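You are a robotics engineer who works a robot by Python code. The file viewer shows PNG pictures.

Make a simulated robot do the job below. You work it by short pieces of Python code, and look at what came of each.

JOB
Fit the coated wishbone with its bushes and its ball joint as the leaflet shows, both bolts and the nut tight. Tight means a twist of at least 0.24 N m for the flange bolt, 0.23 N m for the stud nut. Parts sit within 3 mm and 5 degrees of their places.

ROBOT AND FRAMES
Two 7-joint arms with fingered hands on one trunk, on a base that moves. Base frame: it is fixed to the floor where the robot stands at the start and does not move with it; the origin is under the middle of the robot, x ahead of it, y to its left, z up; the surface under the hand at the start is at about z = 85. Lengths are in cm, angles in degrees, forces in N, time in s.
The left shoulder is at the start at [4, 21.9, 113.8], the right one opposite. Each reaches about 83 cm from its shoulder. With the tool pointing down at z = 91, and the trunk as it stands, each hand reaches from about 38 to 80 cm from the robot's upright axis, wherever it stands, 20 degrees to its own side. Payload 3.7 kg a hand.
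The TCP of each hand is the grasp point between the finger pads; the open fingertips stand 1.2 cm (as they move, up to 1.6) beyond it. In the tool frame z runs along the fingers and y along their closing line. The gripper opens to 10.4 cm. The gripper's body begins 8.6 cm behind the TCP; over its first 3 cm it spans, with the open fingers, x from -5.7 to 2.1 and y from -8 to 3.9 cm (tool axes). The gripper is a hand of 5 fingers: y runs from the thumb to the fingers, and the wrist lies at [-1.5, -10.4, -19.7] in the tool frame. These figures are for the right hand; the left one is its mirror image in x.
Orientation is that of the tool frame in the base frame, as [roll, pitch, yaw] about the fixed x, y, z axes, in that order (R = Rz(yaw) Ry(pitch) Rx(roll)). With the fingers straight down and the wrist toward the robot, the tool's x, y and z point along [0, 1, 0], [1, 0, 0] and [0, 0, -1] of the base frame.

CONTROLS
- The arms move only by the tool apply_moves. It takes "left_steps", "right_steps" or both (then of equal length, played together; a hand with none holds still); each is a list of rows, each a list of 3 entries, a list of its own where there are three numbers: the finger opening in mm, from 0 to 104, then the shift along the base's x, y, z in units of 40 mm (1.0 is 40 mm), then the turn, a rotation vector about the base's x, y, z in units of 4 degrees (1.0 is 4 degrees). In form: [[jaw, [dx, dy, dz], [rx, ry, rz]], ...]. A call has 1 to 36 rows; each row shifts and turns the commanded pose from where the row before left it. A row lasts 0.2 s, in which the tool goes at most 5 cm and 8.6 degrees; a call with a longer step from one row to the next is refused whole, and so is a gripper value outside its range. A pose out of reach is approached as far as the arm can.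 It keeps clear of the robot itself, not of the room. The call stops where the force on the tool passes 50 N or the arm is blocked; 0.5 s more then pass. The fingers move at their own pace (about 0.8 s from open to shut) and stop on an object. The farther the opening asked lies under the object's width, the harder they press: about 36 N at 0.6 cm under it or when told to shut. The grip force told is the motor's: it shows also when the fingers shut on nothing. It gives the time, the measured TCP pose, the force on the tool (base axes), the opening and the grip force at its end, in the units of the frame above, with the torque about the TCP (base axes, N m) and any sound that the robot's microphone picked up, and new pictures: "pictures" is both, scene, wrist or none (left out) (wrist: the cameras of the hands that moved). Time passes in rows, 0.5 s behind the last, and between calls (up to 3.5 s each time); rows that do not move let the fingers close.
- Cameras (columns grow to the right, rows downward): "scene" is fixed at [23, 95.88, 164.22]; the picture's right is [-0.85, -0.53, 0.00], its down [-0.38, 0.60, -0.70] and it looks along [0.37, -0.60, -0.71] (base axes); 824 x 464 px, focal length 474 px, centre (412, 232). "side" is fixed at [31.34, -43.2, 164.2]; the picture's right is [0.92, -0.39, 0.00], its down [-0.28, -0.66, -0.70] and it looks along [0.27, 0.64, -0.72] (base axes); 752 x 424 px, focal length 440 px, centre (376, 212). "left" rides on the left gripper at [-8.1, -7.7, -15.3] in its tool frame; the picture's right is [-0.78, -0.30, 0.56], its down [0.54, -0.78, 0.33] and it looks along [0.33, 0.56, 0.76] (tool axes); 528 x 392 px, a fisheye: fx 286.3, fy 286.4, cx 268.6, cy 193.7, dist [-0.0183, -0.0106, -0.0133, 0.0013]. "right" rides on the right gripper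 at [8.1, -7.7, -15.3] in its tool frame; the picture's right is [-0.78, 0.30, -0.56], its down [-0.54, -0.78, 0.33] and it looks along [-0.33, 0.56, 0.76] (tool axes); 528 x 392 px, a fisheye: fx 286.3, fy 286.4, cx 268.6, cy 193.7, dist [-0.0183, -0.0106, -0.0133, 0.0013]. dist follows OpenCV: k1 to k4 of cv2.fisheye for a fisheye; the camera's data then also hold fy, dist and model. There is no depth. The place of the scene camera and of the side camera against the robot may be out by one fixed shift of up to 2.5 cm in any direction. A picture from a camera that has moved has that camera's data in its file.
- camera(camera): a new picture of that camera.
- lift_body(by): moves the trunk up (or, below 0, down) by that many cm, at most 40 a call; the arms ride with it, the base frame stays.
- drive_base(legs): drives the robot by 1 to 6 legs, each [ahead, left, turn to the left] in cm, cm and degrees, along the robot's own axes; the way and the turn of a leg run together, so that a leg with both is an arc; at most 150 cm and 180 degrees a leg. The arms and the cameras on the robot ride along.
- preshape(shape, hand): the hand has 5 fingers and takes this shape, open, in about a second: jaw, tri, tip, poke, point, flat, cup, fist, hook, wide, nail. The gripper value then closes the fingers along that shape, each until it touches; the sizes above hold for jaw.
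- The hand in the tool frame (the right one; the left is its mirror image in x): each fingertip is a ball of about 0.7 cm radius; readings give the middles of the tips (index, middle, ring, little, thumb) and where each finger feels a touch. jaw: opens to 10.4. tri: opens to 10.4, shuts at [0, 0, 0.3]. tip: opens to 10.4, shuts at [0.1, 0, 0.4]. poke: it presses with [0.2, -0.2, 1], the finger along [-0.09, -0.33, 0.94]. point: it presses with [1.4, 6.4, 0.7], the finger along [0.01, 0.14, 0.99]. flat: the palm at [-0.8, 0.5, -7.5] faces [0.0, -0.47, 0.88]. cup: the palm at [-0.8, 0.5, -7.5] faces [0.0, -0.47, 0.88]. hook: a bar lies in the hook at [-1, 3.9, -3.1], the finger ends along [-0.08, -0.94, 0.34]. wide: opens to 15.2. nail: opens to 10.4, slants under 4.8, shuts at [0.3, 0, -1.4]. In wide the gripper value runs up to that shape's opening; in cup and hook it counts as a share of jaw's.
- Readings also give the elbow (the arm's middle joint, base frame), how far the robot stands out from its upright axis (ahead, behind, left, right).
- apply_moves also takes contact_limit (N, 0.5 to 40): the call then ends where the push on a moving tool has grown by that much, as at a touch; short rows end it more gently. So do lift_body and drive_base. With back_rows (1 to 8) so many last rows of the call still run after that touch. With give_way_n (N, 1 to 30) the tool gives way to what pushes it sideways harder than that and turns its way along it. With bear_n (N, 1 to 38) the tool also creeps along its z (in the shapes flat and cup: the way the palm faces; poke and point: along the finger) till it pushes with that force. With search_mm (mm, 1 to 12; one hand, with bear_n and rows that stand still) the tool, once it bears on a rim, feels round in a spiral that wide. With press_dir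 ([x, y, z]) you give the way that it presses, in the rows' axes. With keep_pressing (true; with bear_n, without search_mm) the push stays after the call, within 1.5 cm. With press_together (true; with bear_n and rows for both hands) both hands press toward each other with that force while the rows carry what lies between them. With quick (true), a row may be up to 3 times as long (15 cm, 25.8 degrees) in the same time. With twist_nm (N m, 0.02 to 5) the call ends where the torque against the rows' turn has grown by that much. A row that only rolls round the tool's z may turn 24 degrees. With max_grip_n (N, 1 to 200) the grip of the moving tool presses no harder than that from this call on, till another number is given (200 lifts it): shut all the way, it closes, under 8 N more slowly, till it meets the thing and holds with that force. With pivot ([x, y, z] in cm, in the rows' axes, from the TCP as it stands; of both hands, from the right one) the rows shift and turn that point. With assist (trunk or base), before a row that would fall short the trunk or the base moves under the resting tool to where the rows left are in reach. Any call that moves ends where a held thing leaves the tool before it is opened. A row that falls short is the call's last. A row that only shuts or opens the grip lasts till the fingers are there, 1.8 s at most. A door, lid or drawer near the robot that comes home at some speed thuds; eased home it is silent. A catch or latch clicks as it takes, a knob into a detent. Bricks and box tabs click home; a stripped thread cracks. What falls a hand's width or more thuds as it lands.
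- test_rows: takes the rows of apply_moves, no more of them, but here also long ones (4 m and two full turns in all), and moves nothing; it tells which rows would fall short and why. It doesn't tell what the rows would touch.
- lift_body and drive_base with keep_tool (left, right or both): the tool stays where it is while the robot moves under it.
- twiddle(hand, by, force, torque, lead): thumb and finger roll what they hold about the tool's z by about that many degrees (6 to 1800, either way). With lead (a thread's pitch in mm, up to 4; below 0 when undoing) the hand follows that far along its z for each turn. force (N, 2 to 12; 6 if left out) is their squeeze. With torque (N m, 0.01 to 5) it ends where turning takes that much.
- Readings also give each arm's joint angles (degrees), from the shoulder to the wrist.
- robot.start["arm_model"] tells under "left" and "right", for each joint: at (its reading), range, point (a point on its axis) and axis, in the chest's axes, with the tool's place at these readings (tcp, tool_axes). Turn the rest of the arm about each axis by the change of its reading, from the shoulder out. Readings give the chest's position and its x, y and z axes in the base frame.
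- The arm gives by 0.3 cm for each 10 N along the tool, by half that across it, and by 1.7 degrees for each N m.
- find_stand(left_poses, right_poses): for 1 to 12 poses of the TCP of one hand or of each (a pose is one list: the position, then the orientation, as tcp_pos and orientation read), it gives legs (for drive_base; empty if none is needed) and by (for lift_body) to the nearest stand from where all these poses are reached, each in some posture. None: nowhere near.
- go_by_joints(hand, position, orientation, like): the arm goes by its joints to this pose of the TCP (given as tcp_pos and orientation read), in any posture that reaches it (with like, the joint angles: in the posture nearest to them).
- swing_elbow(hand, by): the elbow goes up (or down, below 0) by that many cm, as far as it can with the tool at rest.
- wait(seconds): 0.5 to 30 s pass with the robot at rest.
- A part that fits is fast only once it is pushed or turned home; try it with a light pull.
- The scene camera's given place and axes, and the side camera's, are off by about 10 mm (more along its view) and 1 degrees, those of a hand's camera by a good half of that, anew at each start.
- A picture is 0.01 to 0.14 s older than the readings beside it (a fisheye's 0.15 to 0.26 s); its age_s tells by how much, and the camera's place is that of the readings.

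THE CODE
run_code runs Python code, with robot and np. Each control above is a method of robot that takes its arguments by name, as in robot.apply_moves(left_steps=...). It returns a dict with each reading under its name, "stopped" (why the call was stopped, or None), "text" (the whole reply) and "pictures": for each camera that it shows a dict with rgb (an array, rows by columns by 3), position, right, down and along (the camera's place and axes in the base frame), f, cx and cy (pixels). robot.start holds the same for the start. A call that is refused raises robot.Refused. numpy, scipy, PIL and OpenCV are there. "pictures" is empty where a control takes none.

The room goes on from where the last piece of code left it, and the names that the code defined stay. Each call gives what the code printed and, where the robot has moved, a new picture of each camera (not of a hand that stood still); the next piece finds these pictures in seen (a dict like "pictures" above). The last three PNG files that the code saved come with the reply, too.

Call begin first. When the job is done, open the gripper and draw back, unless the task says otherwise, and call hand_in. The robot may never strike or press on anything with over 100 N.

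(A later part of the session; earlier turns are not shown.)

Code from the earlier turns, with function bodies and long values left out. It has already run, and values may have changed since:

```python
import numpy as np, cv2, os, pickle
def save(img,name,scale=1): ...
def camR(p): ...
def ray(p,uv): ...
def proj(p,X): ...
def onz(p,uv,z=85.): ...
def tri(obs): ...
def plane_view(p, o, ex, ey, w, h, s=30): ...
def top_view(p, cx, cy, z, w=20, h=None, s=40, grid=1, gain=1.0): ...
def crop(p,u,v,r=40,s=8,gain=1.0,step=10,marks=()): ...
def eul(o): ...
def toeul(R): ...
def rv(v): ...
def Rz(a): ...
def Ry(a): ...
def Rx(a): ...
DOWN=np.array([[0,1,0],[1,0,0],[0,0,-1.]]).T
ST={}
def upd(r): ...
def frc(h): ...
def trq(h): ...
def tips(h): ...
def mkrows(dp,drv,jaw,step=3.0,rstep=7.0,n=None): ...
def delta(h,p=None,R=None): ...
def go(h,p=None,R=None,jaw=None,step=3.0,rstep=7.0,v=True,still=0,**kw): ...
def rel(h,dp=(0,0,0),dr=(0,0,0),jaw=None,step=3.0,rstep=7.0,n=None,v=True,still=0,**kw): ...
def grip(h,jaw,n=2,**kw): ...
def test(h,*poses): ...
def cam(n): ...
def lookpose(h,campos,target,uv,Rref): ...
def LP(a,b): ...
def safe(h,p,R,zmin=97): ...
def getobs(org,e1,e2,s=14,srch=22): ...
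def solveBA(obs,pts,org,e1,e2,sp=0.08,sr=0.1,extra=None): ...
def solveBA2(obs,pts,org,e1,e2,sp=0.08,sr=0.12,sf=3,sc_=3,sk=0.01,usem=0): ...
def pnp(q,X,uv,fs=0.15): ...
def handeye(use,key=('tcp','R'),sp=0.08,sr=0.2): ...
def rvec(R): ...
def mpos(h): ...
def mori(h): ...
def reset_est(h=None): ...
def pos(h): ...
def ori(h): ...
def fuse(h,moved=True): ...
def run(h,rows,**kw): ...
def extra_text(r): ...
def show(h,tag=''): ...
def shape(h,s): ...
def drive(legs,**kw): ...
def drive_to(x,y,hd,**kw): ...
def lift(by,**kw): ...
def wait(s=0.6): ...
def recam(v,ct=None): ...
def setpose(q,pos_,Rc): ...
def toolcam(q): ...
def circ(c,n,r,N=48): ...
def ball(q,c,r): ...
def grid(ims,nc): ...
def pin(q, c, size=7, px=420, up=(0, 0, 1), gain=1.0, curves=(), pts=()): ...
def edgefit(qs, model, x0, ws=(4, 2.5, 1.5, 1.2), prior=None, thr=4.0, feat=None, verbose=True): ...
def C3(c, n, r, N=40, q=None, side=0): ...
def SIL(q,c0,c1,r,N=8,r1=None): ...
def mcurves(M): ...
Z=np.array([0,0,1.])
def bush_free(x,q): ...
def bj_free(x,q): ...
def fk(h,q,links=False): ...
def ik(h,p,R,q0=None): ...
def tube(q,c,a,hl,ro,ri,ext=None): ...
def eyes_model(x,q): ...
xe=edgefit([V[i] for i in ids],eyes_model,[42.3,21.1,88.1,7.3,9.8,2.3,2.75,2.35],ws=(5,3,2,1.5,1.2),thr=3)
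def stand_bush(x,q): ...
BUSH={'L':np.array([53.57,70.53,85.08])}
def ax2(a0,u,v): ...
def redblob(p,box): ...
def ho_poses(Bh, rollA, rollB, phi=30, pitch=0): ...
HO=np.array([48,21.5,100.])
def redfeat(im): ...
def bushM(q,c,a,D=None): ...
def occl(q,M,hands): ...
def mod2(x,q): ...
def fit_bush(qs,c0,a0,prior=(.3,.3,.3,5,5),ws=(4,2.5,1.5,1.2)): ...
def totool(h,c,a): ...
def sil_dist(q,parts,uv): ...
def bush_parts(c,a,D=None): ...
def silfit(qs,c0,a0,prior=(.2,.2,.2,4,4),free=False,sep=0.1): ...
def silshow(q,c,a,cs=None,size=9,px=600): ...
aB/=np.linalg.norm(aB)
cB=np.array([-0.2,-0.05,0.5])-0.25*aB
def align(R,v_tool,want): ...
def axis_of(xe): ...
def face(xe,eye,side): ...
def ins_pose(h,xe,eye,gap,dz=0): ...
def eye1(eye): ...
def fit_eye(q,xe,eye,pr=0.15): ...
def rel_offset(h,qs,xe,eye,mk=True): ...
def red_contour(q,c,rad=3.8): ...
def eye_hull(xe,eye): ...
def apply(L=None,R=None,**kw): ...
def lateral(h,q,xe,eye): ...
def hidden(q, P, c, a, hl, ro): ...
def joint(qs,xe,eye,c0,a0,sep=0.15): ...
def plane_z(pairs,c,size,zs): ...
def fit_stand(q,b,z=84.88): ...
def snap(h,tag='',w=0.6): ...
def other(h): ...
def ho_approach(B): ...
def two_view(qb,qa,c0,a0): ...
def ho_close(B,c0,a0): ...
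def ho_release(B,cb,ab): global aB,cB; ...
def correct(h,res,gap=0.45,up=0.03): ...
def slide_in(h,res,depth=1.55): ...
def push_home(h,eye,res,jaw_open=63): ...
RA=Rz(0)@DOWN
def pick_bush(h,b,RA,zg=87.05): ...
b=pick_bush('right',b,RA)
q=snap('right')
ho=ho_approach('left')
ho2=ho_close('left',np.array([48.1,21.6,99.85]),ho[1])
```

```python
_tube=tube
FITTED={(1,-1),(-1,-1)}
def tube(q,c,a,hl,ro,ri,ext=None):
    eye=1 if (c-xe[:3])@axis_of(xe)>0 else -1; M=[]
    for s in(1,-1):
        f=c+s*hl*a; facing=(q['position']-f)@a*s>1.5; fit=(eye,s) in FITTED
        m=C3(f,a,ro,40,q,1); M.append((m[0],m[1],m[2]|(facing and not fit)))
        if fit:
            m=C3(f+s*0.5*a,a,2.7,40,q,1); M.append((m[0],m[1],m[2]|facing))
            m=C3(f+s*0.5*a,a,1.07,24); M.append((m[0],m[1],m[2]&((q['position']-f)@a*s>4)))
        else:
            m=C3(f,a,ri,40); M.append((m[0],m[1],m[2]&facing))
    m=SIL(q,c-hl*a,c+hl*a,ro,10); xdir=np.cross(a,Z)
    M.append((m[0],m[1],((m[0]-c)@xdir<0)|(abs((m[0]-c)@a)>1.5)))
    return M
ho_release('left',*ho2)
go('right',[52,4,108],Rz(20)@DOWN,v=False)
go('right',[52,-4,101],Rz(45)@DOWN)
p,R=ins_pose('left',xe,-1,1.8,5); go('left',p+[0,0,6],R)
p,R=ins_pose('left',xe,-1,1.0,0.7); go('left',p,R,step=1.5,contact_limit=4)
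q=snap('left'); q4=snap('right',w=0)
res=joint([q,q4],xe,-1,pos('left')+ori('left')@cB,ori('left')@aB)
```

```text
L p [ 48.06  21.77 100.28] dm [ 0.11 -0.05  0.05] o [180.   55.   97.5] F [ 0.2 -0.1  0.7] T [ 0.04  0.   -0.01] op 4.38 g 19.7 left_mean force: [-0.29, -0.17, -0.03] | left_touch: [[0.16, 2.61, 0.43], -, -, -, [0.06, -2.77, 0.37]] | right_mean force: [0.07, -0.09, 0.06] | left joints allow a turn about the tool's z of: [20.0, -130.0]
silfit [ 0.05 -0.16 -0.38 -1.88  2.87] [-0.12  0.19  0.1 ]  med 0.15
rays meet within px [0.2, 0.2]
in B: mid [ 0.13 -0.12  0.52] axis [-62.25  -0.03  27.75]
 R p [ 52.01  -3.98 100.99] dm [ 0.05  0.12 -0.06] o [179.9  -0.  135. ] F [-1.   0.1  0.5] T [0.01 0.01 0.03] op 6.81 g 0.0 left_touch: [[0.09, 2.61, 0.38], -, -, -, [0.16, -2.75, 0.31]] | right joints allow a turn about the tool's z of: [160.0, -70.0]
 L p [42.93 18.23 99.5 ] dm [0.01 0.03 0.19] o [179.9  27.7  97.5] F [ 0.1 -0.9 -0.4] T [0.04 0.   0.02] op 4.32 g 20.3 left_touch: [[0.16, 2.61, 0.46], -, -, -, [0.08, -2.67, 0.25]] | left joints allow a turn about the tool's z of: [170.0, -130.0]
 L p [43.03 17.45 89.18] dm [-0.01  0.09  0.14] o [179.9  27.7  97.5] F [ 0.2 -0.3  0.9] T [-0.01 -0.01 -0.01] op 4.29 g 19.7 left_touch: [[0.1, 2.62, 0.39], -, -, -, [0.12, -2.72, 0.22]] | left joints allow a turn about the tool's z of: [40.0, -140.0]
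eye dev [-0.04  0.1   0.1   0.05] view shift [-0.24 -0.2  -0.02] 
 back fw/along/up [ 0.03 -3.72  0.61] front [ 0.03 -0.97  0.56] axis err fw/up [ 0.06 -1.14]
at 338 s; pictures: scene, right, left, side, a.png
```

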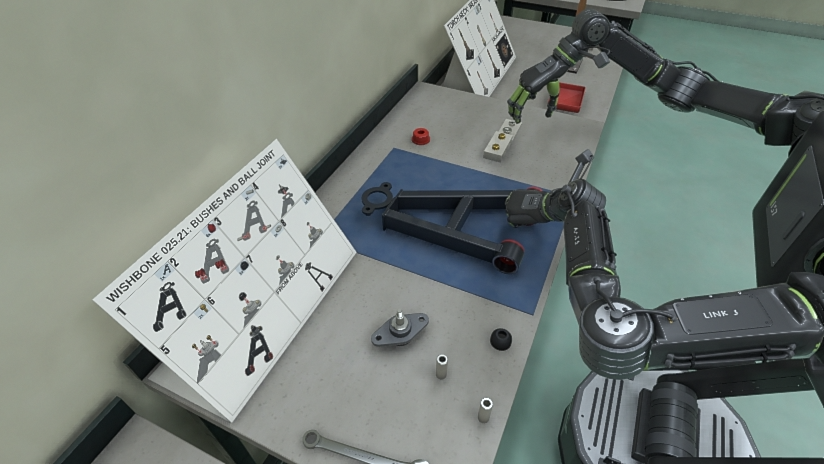

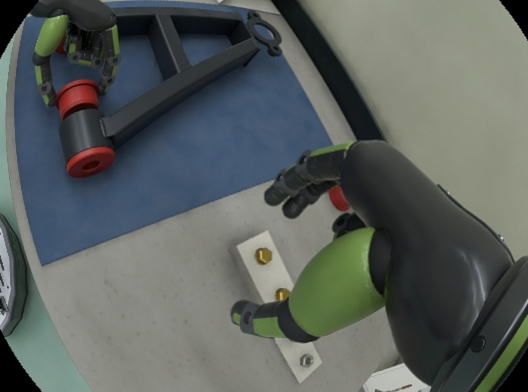

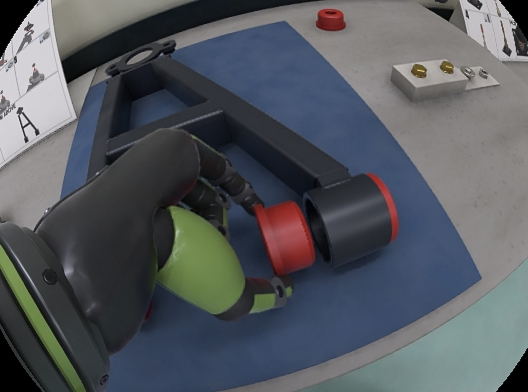

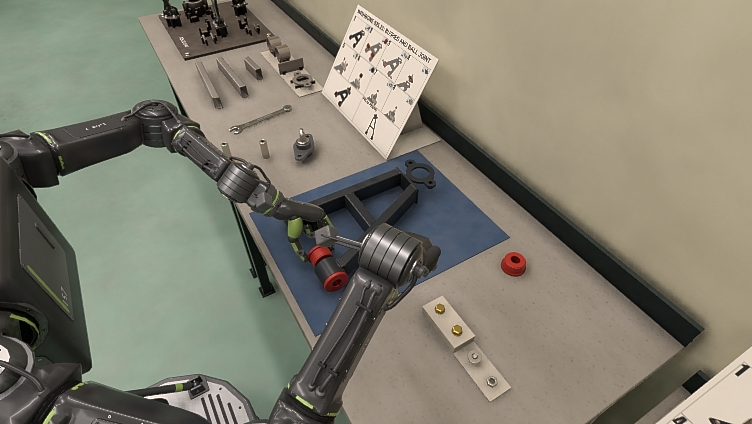

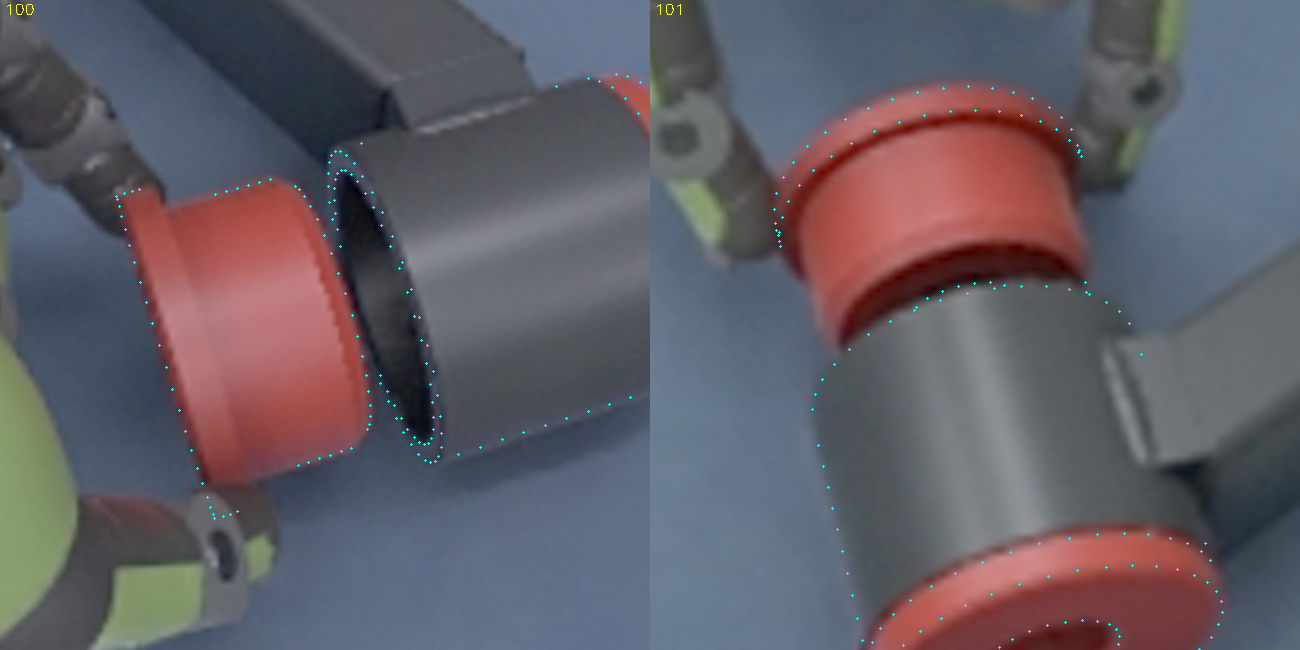

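```python
correct('left',res)
q=snap('left'); q4=snap('right',w=0)
res=joint([q,q4],xe,-1,pos('left')+ori('left')@cB,ori('left')@aB)
if abs(res[1][0])<0.2 and abs(res[1][2])<0.2:
    slide_in('left',res); q=snap('left'); save(pin(q,face(xe,-1,1),11,600,gain=1.6,curves=mcurves(eye1(-1)(xe,q))),'a.png')
```

```text
L p [43.07 16.95 88.62] dm [ 0.03  0.03 -0.01] o [179.9  28.6  97.4] F [ 0.6 -0.4 -0.2] T [0.   0.03 0.04] op 4.29 g 19.8 left_touch: [[0.13, 2.57, 0.37], -, -, -, [0.09, -2.69, 0.23]] | left joints allow a turn about the tool's z of: [40.0, -150.0]
eye dev [-0.02  0.11  0.15  0.18] view shift [-0.24 -0.17 -0.16] 
 back fw/along/up [ 0.   -3.18 -0.01] front [-0.02 -0.43 -0.01] axis err fw/up [-0.43  0.04]
 L p [43.22 15.99 88.63] dm [ 0.03  0.   -0.15] o [179.9  28.6  97.4] F [-0.9 -0.1  0.1] T [-0.01 -0.02  0.  ] op 4.25 g 20.2 left_touch: [[0.04, 2.63, 0.37], -, -, -, [0.06, -2.67, 0.18]] | left joints allow a turn about the tool's z of: [40.0, -140.0] | stopped in row 9 (left hand): the force on the tool changed by as much as was asked; the commanded pose now lies on the row's line, as far along as the tool got
depth 0.5423252676409951
at 343 s; pictures: scene, left, side, a.png
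```

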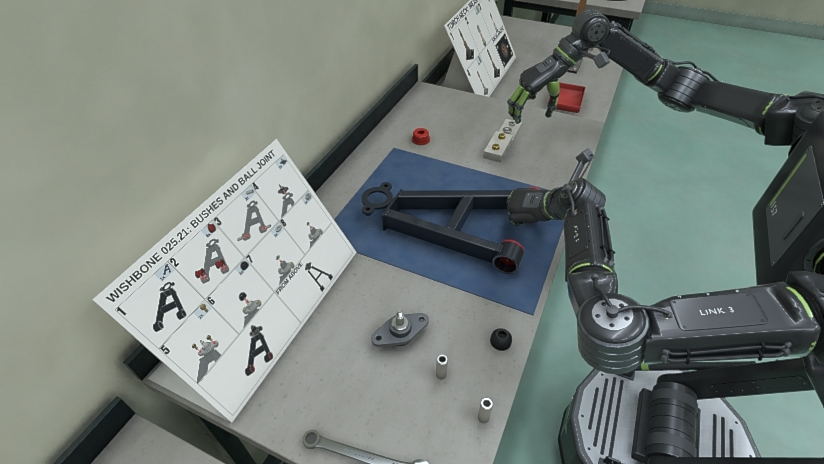

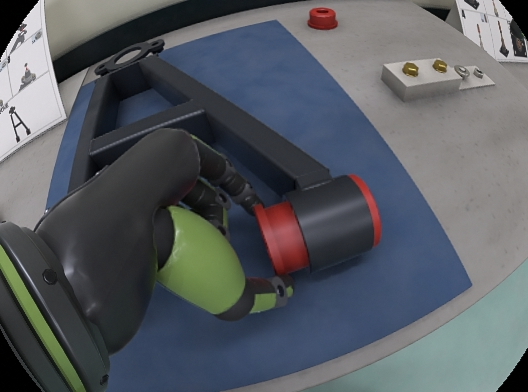

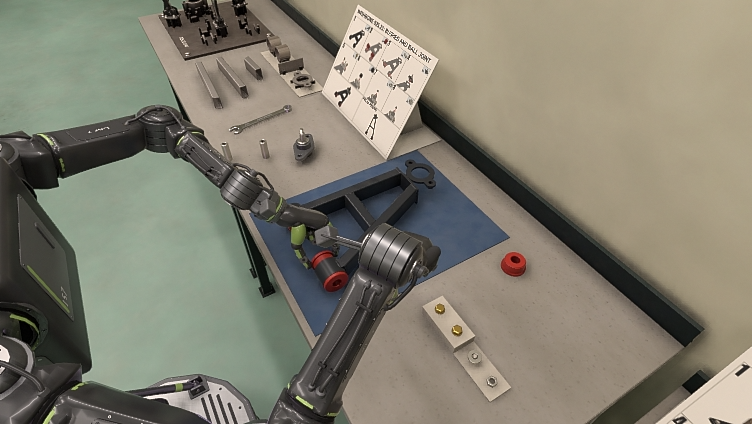

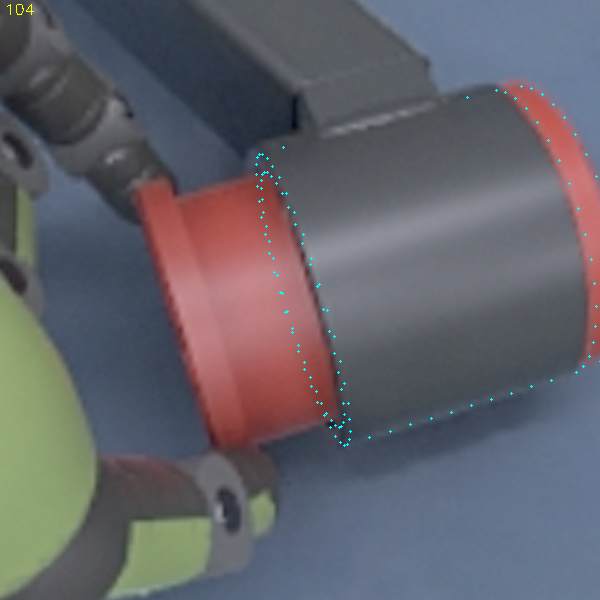

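```python
fw,d,_=res[3]
p0=pos('left'); r=rel('left',d*1.0,n=8,contact_limit=4); print((pos('left')-p0)@d)
q=snap('left'); show('left'); save(pin(q,face(xe,-1,1),11,600,gain=1.6,curves=mcurves(eye1(-1)(xe,q))),'a.png')
```

```text
L p [43.35 14.99 88.63] dm [-0.04 -0.03 -0.03] o [179.9  28.5  97.4] F [ 0.4 -0.5  0.5] T [-0.02  0.02 -0.01] op 4.25 g 20.2 left_touch: [[0.06, 2.6, 0.4], -, -, -, [0.11, -2.65, 0.24]] | left joints allow a turn about the tool's z of: [150.0, -140.0]
1.007194741162269
 L p [43.35 14.99 88.63] dm [-0.04 -0.03 -0.03] o [179.9  28.5  97.4] F [-0.8 -1.2 -0.7] T [-0.01  0.06 -0.03] op 4.25 g 20.1 left_mean force: [-0.18, 0.22, 0.2] | left_touch: [[0.12, 2.67, 0.37], -, -, -, [0.11, -2.67, 0.14]] | right_mean force: [0.25, -0.21, 0.35]
at 345 s; pictures: scene, left, side, a.png
```

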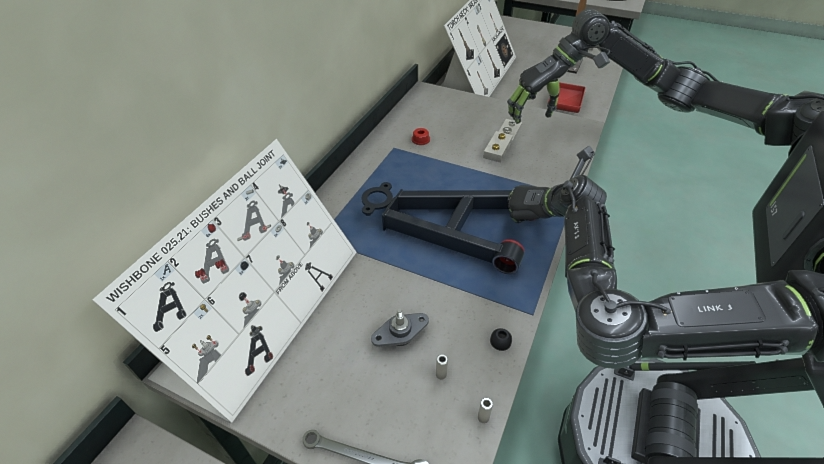

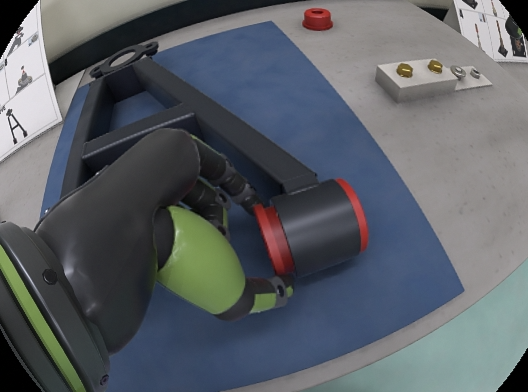

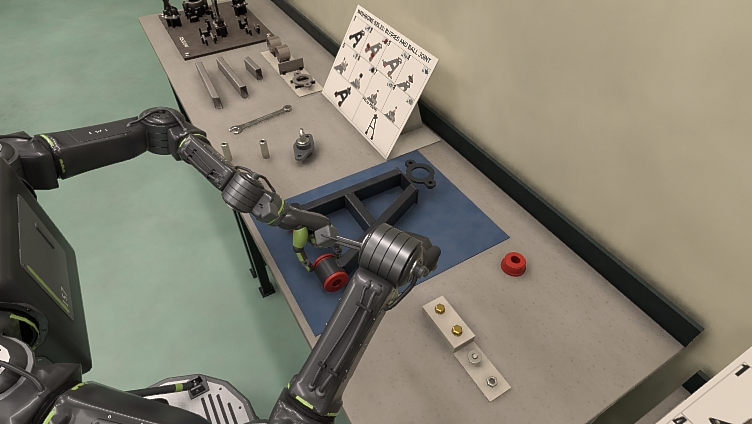

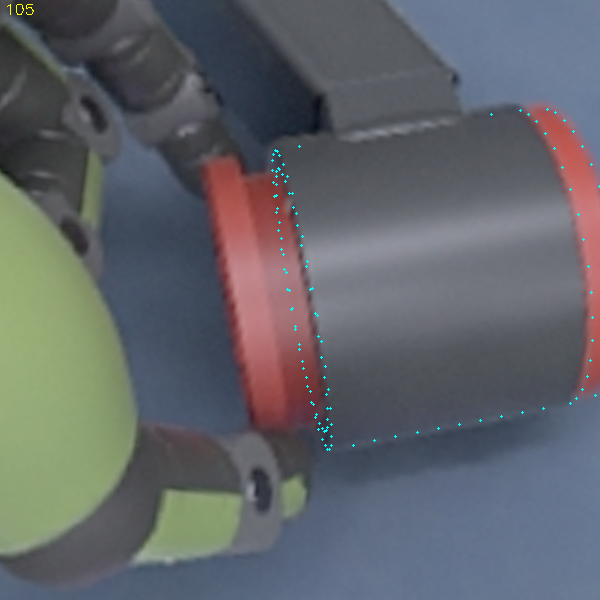

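```python
def push_home(h,eye,res,jaw_open=62):
    side=-1 if h=='right' else 1; fw,d,_=res[3]
    grip(h,jaw_open,n=3,v=False); rel(h,-1.9*d,n=3,v=False); grip(h,24,n=3,v=False)
    f=face(xe,eye,side); T=(tips(h)[[0,4]]-f)@res[3].T; print('tips',T)
    rel(h,(0.1-T[:,0].mean())*fw+(0.0-T[:,2].mean())*Z,n=2,v=False)
    p0=pos(h); r=rel(h,d*2.3,n=16,contact_limit=5.5); print('went',(pos(h)-p0)@d)
    q=snap(h); save(pin(q,f,11,600,gain=1.6,curves=mcurves(eye1(eye)(xe,q))),'a.png'); show(h)
push_home('left',-1,res)
```

```text
tips [[ 2.   -2.89  0.35]
 [-1.85 -2.89  0.43]]
 L p [43.35 15.25 88.21] dm [ 0.05  0.01 -0.04] o [179.8  28.5  97.4] F [0.2 2.  1.1] T [ 0.02  0.01 -0.03] op 2.33 g 0.0 left_touch: [[-0.41, 2.03, 0.95], -, -, -, [-0.36, -2.27, 1.11]] | left joints allow a turn about the tool's z of: [40.0, -140.0] | heard: snap | stopped in row 15 (left hand): the force on the tool changed by as much as was asked; the commanded pose now lies on the row's line, as far along as the tool got
went 1.6510436839762967
 L p [43.35 15.25 88.21] dm [ 0.04  0.01 -0.05] o [179.8  28.5  97.4] F [-0.6  3.   0. ] T [ 0.01  0.   -0.04] op 2.33 g 0.0 left_mean force: [-0.73, 2.53, 0.73] | left_touch: [[-0.44, 1.99, 1.08], -, -, -, [-0.36, -2.29, 1.11]] | right_mean force: [0.19, -0.07, 0.11]
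at 354 s; pictures: scene, left, side, a.png
```

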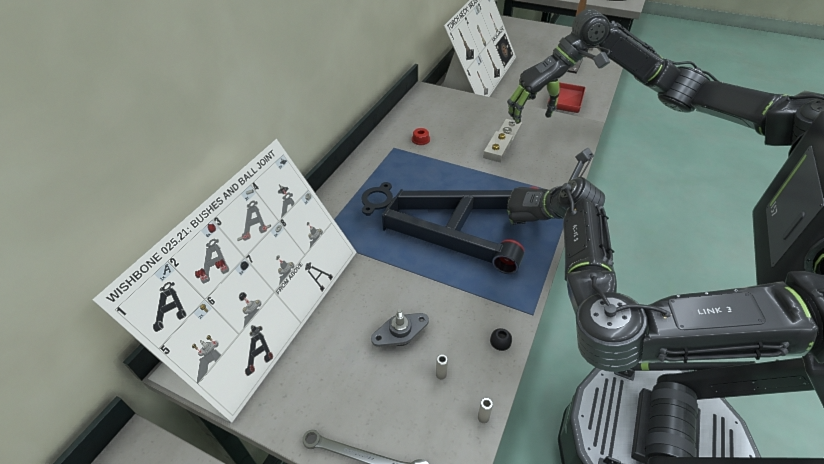

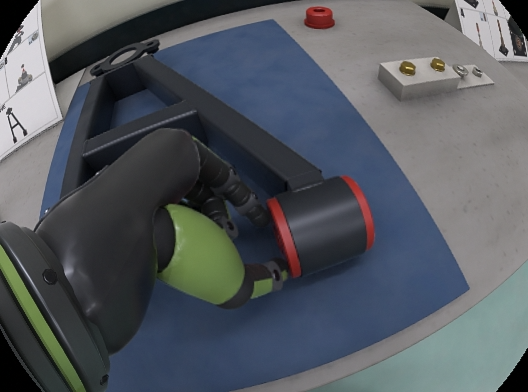

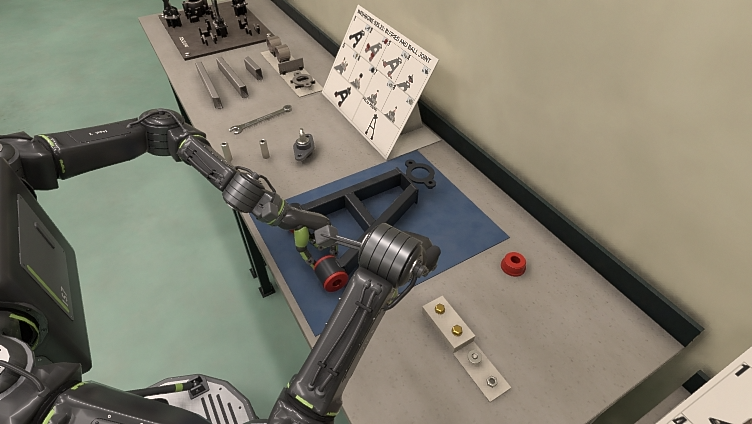

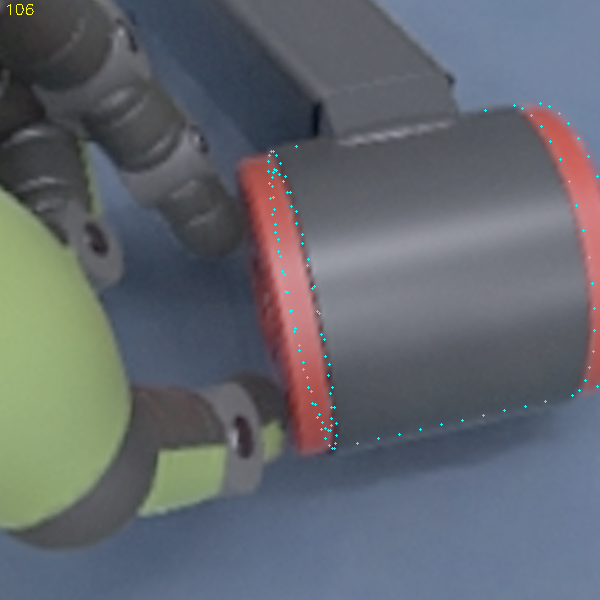

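```python
FITTED.add((-1,1))
rel('left',-1.5*d,n=2,v=False); rel('left',[0,0,14],v=False)
go('left',[38,38,108],Rz(5)@DOWN)
go('right',[52,-2,104],Rz(5)@DOWN)
drive_to(9.5,13,6)
b=np.r_[BUSH['1'][:2],84.88]; RA=Rz(0)@DOWN
t=test('right',([b[0],b[1],100],RA),([b[0],b[1],87],RA))
```

```text
L p [ 38.01  37.99 108.01] dm [ 0.03 -0.03  0.05] o [-180.    0.   95.] F [-0.4  0.3 -0.3] T [ 0.01  0.   -0.02] op 2.32 g 0.1 left joints allow a turn about the tool's z of: [140.0, -140.0]
 R p [ 52.03  -1.99 103.98] dm [ 0.13  0.04 -0.08] o [179.9   0.1  95. ] F [-0.2  0.5 -0.2] T [ 0.04  0.02 -0.03] op 6.81 g 0.1 right joints allow a turn about the tool's z of: [120.0, -110.0]
base [9.67, 12.73, 5.8] None 
4 rows: every row is in reach
right fingertips at the last pose, as now bent (base frame): [[86.0, 0.4, 86.7], [86.0, -1.3, 86.7], [81.3, -2.9, 92.5], [81.2, -4.1, 93.2], [77.9, -0.4, 86.7]]
at 364 s; pictures: scene, right, left, side
```

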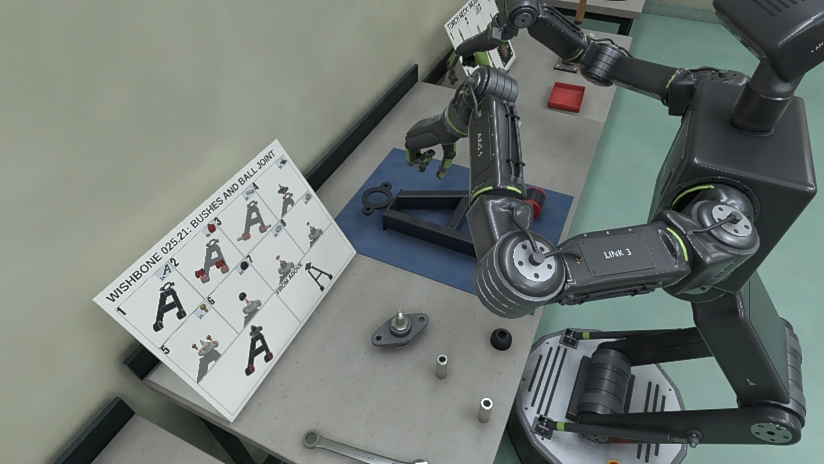

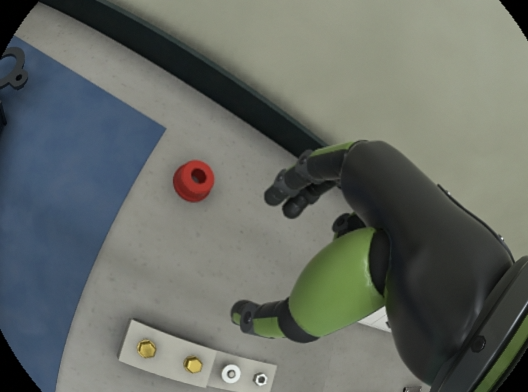

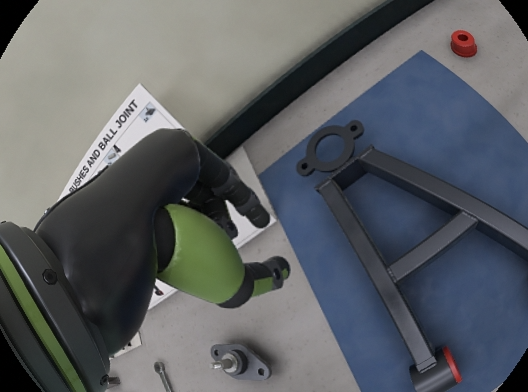

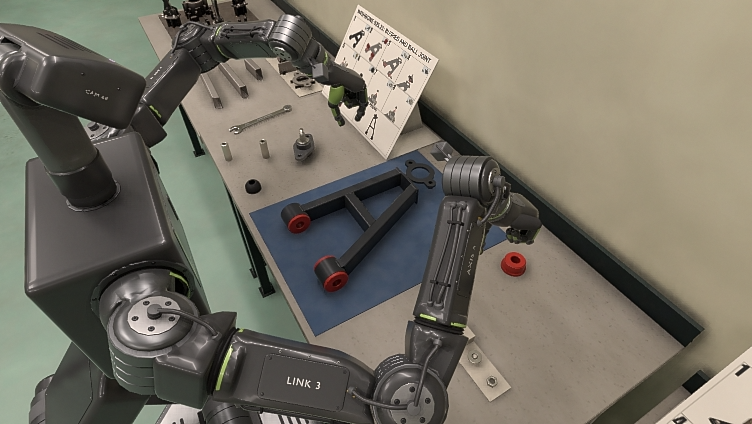

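```python
go('right',[b[0],b[1],100],RA)
b=pick_bush('right',b,RA)
print(ST['right_elbow'])
```

```text
R p [ 82.02  -0.32 100.14] dm [-0.01  0.01  0.14] o [179.8   0.   90.1] F [-0.4  0.8  0.7] T [-0.01 -0.01  0.  ] op 6.81 g 0.0 right joints allow a turn about the tool's z of: [50.0, -50.0]
 R p [82.03 -0.29 91.97] dm [-0.02  0.09 -0.07] o [-180.    -0.1   90. ] F [ 0.  -0.5 -0.8] T [-0.04  0.    0.01] op 7.11 g 0.0 right joints allow a turn about the tool's z of: [50.0, -50.0]
silfit [-0.04 -0.29 -0.    0.    0.  ] []  med 0.36
silfit [ 0.  0. -0.  0.  0.] []  med 0.34
 R p [82.02 -0.63 87.08] dm [ 0.06 -0.04  0.09] o [180.    0.1  90. ] F [0.8 0.2 0.2] T [0.03 0.   0.02] op 6.51 g 0.1 right joints allow a turn about the tool's z of: [50.0, -50.0]
 R p [82.02 -0.63 87.08] dm [0.09 0.01 0.1 ] o [180.    0.1  90. ] F [-0.5 -0.6 -0.1] T [-0.02  0.   -0.02] op 3.59 g 12.2 left_mean force: [0.08, -0.13, -0.03] | right_mean force: [-0.01, -0.11, 0.2] | right_touch: [[0.72, 2.07, 0.45], [-0.62, 1.96, 0.41], -, -, [-0.08, -2.41, 0.35]] | right joints allow a turn about the tool's z of: [50.0, -50.0]
[[0.9, 2.61, 0.35], [-0.9, 2.32, 0.4], [-2.47, -0.62, -6.38], [-3.65, -0.71, -6.88], [0.02, -2.91, 0.37]]
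[45.01, -15.0, 103.54]
at 373 s; pictures: scene, right, side
```

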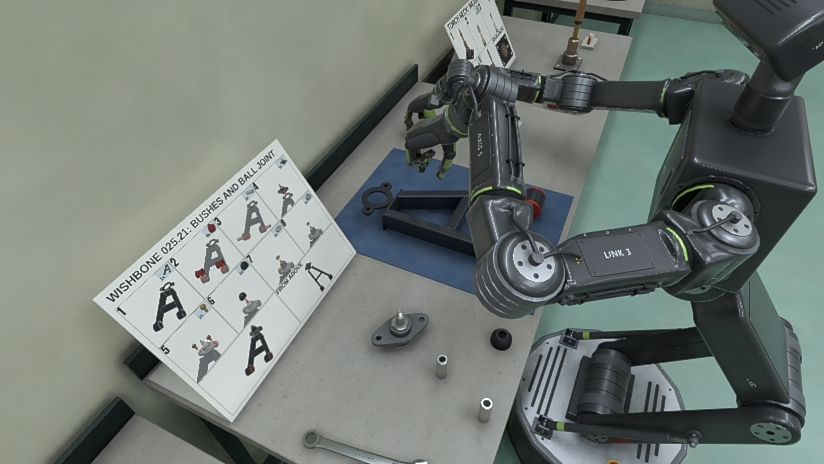

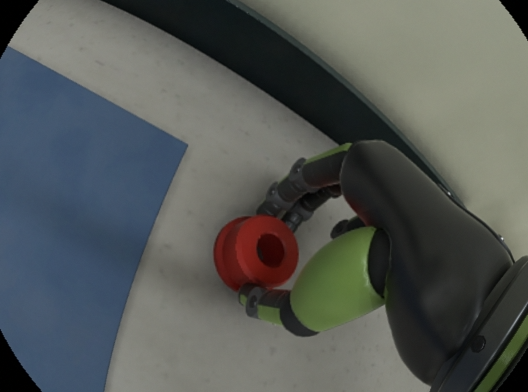

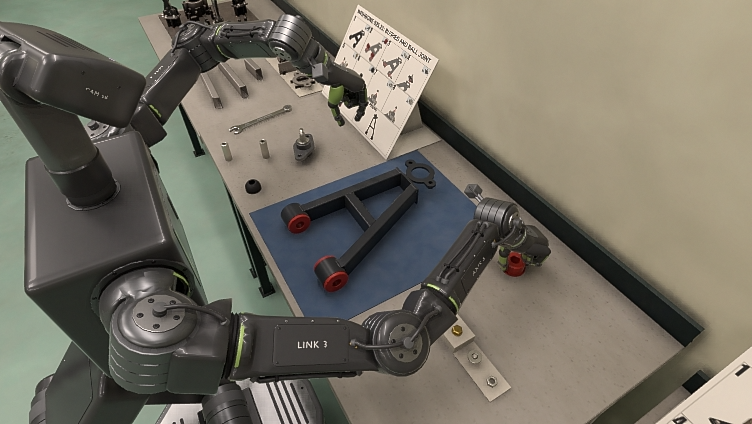

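```python
def ho_approach(B):
    A=other(B); sg=1 if A=='left' else -1
    RA_,RB_=ho_poses(B,45,0)
    qt=toolcam(snap(A)); (cA,aA),=silfit([qt],[0,-0.2,2.1],[0,0,-1.],prior=(.06,.06,.06,1.5,1.5))[0]; print('in A',cA,aA)
    pA=HO-RA_@(cA+0.25*aA)
    for p in(pA+[0,8*sg,4],pA):
        if go(A,p,RA_,v=False)['stopped']: return None
    pB=HO-RB_@np.array([0,0,0.35])
    for p in(pB-12*RB_[:,2]+[0,0,2],pB-4*RB_[:,2]):
        if go(B,p,RB_,jaw=76,v=False)['stopped']: return None
    qb=snap(B); qa=snap(A,w=0)
    cw=pos(A)+ori(A)@cA; aw=ori(A)@aA
    cb,ab=two_view(qb,qa,cw,aw); print(cw,aw,cb,ab)
    pB=cb+0.25*ab-RB_@np.array([0,-0.05,0.42])
    r=go(B,pB,RB_,jaw=70,step=1.0,contact_limit=3)
    return None if r['stopped'] else (cb,ab)
rel('right',[0,0,3],step=0.8,v=False); go('right',[70,-2,104],v=False)
drive_to(-9,15,7.8)
go('left',[46,44,110],Rz(0)@DOWN,v=False)
go('right',[50,10,105],Rz(10)@DOWN)
ho=ho_approach('left')
if ho: ho2=ho_close('left',*ho)
```

```text
base [-9.39, 15.16, 7.8] None right_touch: [[0.68, 2.2, 0.41], [-0.57, 1.97, 0.38], -, -, [0.04, -2.46, 0.25]]
 R p [ 50.06   9.98 105.06] dm [ 0.07 -0.02  0.05] o [180.   -0.1 100. ] F [-0.6  0.1 -0.8] T [0.05 0.01 0.  ] op 3.55 g 11.6 right_touch: [[0.68, 2.22, 0.4], [-0.59, 2.02, 0.39], -, -, [-0.16, -2.35, 0.24]] | right joints allow a turn about the tool's z of: [110.0, -110.0]
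silfit [0.04 0.15 0.13 2.92 1.17] []  med 0.23
in A [ 0.02 -0.04  2.23] [ 0.05 -0.03 -1.  ]
silfit [-0.06  0.17  0.23  2.69  1.36] [ 0.12 -0.23 -0.07]  med 0.49
rays meet within px [0.2, 0.2]
[47.96 21.69 99.82] [ 0.12 -0.83  0.55] [48.03 21.72 99.83] [ 0.07 -0.84  0.54]
 L p [ 48.03  21.78 100.2 ] dm [-0.07 -0.29 -0.03] o [180.   55.   97.5] F [ 0.7 -0.5  0.3] T [ 0.    0.   -0.02] op 6.68 g 0.0 right_touch: [[0.79, 2.18, 0.42], [-0.58, 2.0, 0.37], -, -, [0.01, -2.41, 0.23]] | left joints allow a turn about the tool's z of: [20.0, -130.0]
silfit [ 0.12 -0.16  0.16 -1.88  1.64] [-0.13  0.07  0.04]  med 0.24
rays meet within px [0.4, 0.4]
corr [ 0.04 -0.03  0.29]
 L p [ 48.06  21.74 100.49] dm [-0.   -0.09  0.05] o [180.   54.9  97.5] F [0.5 0.4 0.1] T [ 0.01 -0.02 -0.01] op 4.62 g 16.4 left_mean force: [-0.2, 0.22, 0.21] | left_touch: [[-0.06, 2.53, 0.57], -, -, -, [0.04, -2.71, 0.45]] | right_mean force: [0.22, -0.13, -0.79] | right_touch: [[0.73, 2.06, 0.42], [-0.58, 1.97, 0.45], -, -, [-0.06, -2.41, 0.24]] | left joints allow a turn about the tool's z of: [20.0, -130.0]
[[-0.09, 2.99, 0.41], [0.93, -0.44, -5.63], [2.42, -0.71, -6.32], [3.58, -0.68, -6.84], [0.1, -3.17, 0.32]]
at 394 s; pictures: scene, right, left, side, a.png
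```

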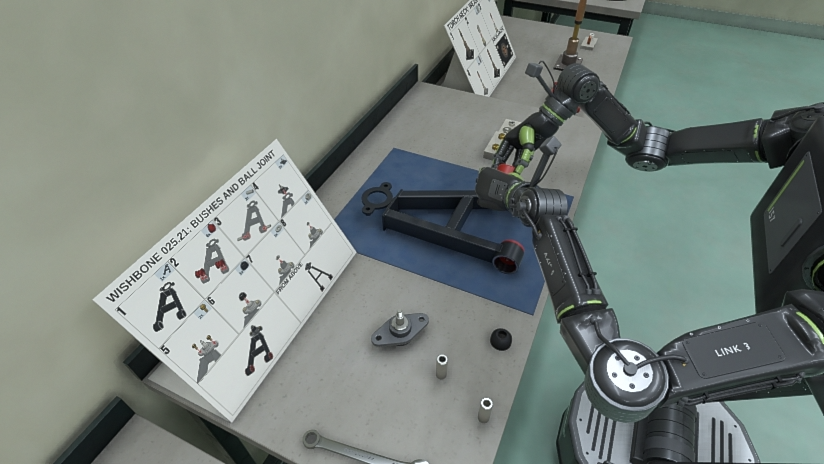

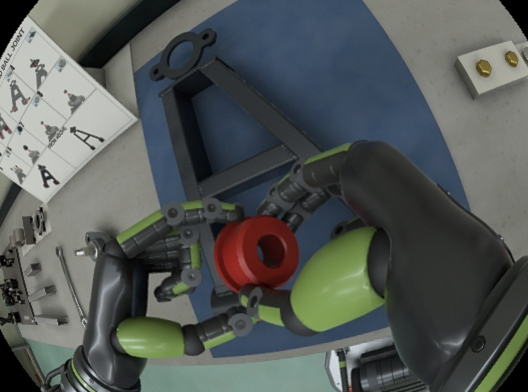

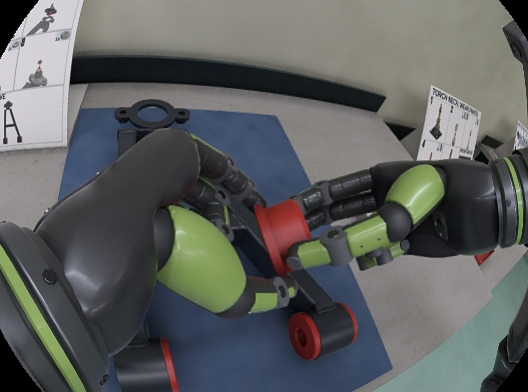

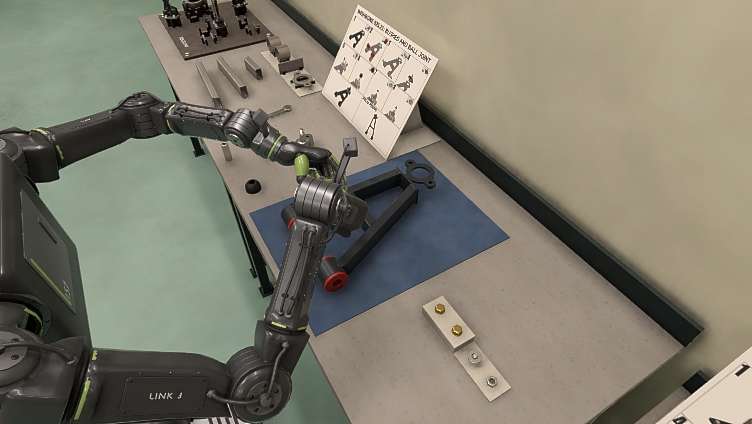

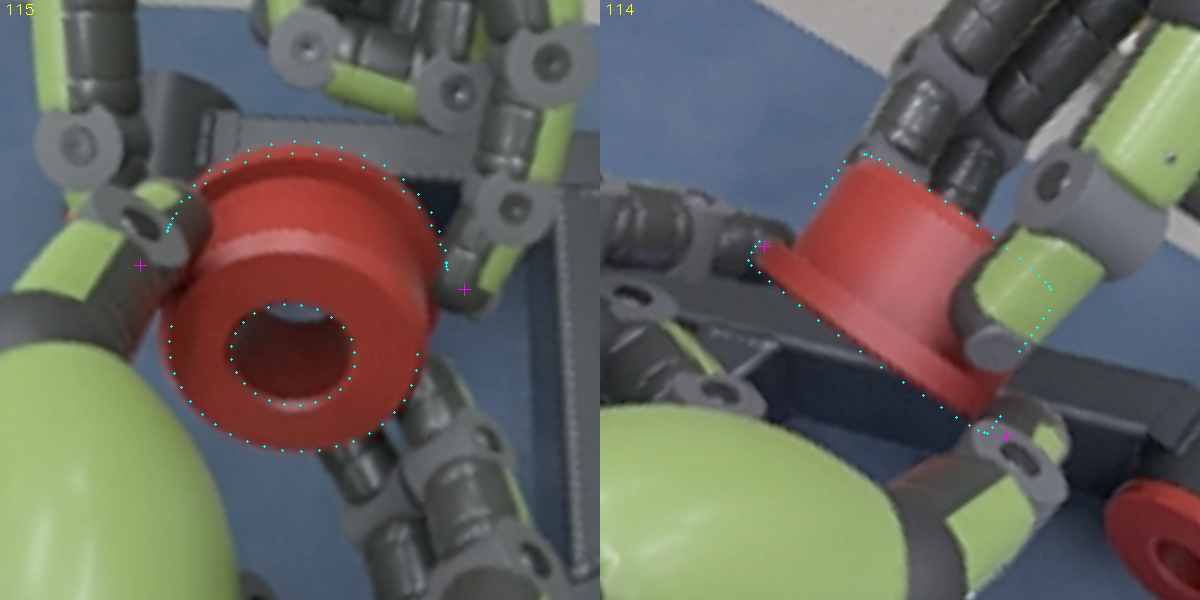

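```python
ho_release('left',*ho2)
go('right',[52,8,108],Rz(20)@DOWN,v=False)
p,R=ins_pose('left',xe,1,1.8,5); go('left',p+[0,0,6],R)
go('right',[50,15,101],Rz(45)@DOWN)
p,R=ins_pose('left',xe,1,1.0,0.7); go('left',p,R,step=1.5,contact_limit=4)
q=snap('left'); q4=snap('right',w=0)
res=joint([q,q4],xe,1,pos('left')+ori('left')@cB,ori('left')@aB)
correct('left',res)
q=snap('left'); q4=snap('right',w=0)
res=joint([q,q4],xe,1,pos('left')+ori('left')@cB,ori('left')@aB)
```

```text
L p [ 48.06  21.74 100.49] dm [-0.   -0.13  0.02] o [180.   54.9  97.5] F [ 0.1 -0.3  0.4] T [0.02 0.   0.02] op 4.37 g 20.1 left_mean force: [-0.14, -0.21, 0.1] | left_touch: [[0.08, 2.56, 0.5], -, -, -, [-0.07, -2.67, 0.39]] | right_mean force: [0.06, -0.55, 0.26] | left joints allow a turn about the tool's z of: [20.0, -130.0]
silfit [ 0.06 -0.26 -0.4  -2.36  0.87] [-0.13  0.21 -0.06]  med 0.13
rays meet within px [0.1, 0.1]
in B: mid [ 0.11 -0.11  0.69] axis [-64.11   0.69  25.88]
 L p [40.42 37.2  99.58] dm [-0.01  0.11 -0.13] o [180.   25.9  96.8] F [ 0.2  0.8 -1. ] T [ 0.02 -0.01 -0.01] op 4.35 g 20.1 left_touch: [[-0.03, 2.62, 0.47], -, -, -, [0.02, -2.73, 0.42]] | left joints allow a turn about the tool's z of: [190.0, -160.0]
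 R p [ 49.99  15.   101.01] dm [-0.07  0.03  0.07] o [-180.    0.  135.] F [-0.6  0.3  0.4] T [ 0.02  0.   -0.01] op 6.76 g 0.1 left_touch: [[0.04, 2.57, 0.51], -, -, -, [0.14, -2.69, 0.42]] | right joints allow a turn about the tool's z of: [140.0, -70.0]
 L p [40.53 36.38 89.29] dm [-0.02 -0.05 -0.07] o [180.   25.9  96.8] F [ 0.6 -0.1  0.2] T [ 0.05 -0.03 -0.02] op 4.32 g 20.2 left_touch: [[0.15, 2.6, 0.54], -, -, -, [0.07, -2.6, 0.36]] | left joints allow a turn about the tool's z of: [20.0, -140.0]
eye dev [ 0.    0.07  0.14 -0.04] view shift [ 0.02 -0.2  -0.06] 
 back fw/along/up [ 0.01 -3.77  0.49] front [-0.02 -1.02  0.38] axis err fw/up [-0.72 -2.28]
 L p [40.61 35.82 88.84] dm [ 0.06 -0.06 -0.05] o [180.   27.7  97.4] F [ 0.  -0.3  0. ] T [ 0.05 -0.03  0.04] op 4.32 g 20.3 left_touch: [[0.16, 2.63, 0.56], -, -, -, [0.03, -2.74, 0.41]] | left joints allow a turn about the tool's z of: [20.0, -140.0]
eye dev [0.07 0.13 0.25 0.35] view shift [-0.05 -0.27 -0.14] 
 back fw/along/up [-0.04 -3.13 -0.02] front [-0.06 -0.38 -0.04] axis err fw/up [-0.4  -0.54]
at 413 s; pictures: scene, right, left, side, a.png
```

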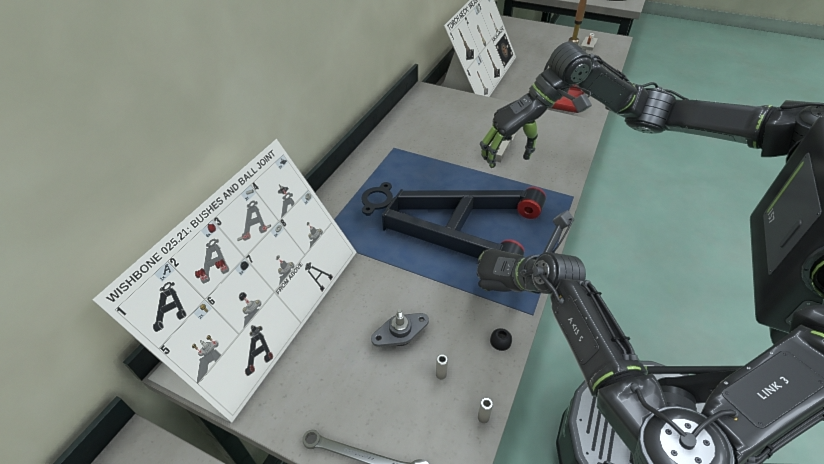

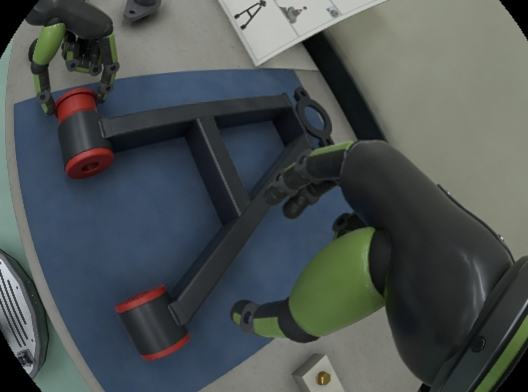

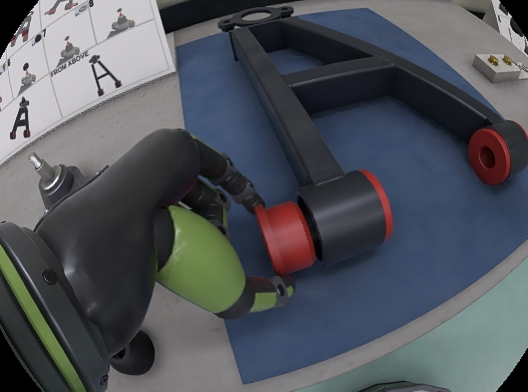

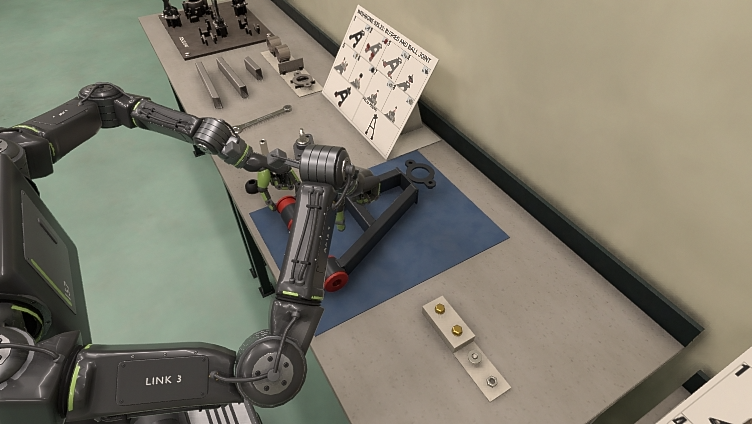

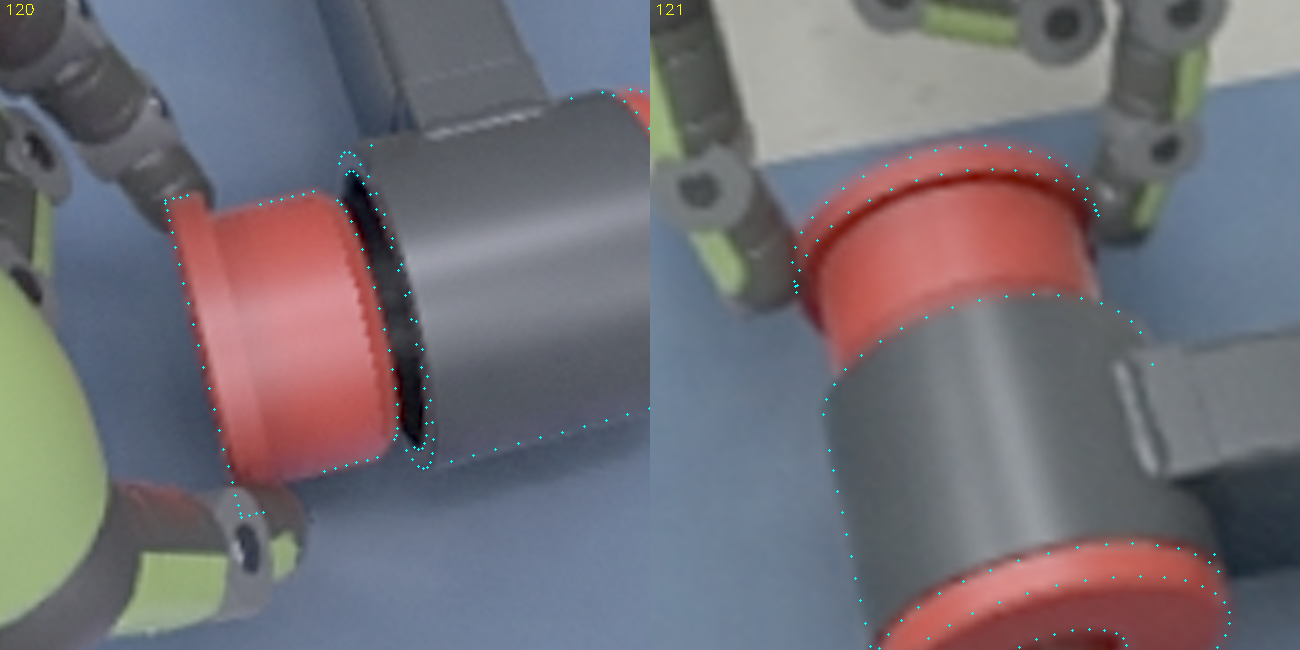

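```python
r=slide_in('left',res); fw,d,_=res[3]
if not r['stopped']: push_home('left',1,res)
else:
    q=snap('left'); show('left'); save(pin(q,face(xe,1,1),11,600,gain=1.6,curves=mcurves(eye1(1)(xe,q))),'a.png')
```

```text
L p [40.88 33.89 88.87] dm [-0.11 -0.07 -0.11] o [179.9  27.7  97.4] F [-0.5 -0.2  0.6] T [0.03 0.01 0.02] op 4.31 g 20.1 left_touch: [[0.08, 2.62, 0.53], -, -, -, [0.2, -2.71, 0.39]] | left joints allow a turn about the tool's z of: [20.0, -140.0]
depth 1.5604781968170973
tips [[ 1.97 -2.82  0.51]
 [-1.81 -2.94  0.62]]
 L p [40.86 34.06 88.28] dm [0.1  0.01 0.06] o [179.9  27.7  97.4] F [-0.7  3.1 -0.1] T [0.05 0.05 0.  ] op 2.36 g 0.0 left_touch: [[-0.38, 2.07, 1.14], -, -, -, [-0.25, -2.16, 1.1]] | left joints allow a turn about the tool's z of: [20.0, -140.0] | heard: snap | stopped in row 16 (left hand): the force on the tool changed by as much as was asked; the commanded pose now lies on the row's line, as far along as the tool got
went 1.7418062531432417
 L p [40.86 34.06 88.28] dm [ 0.01  0.08 -0.09] o [179.9  27.7  97.4] F [-0.1  3.1 -1.7] T [ 0.05 -0.06  0.02] op 2.42 g 0.1 left_mean force: [-0.48, 3.54, -1.47] | left_touch: [[-0.4, 2.11, 1.18], -, -, -, [-0.41, -2.25, 1.05]] | right_mean force: [0.36, 0.16, 0.02]
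at 425 s; pictures: scene, left, side, a.png
```

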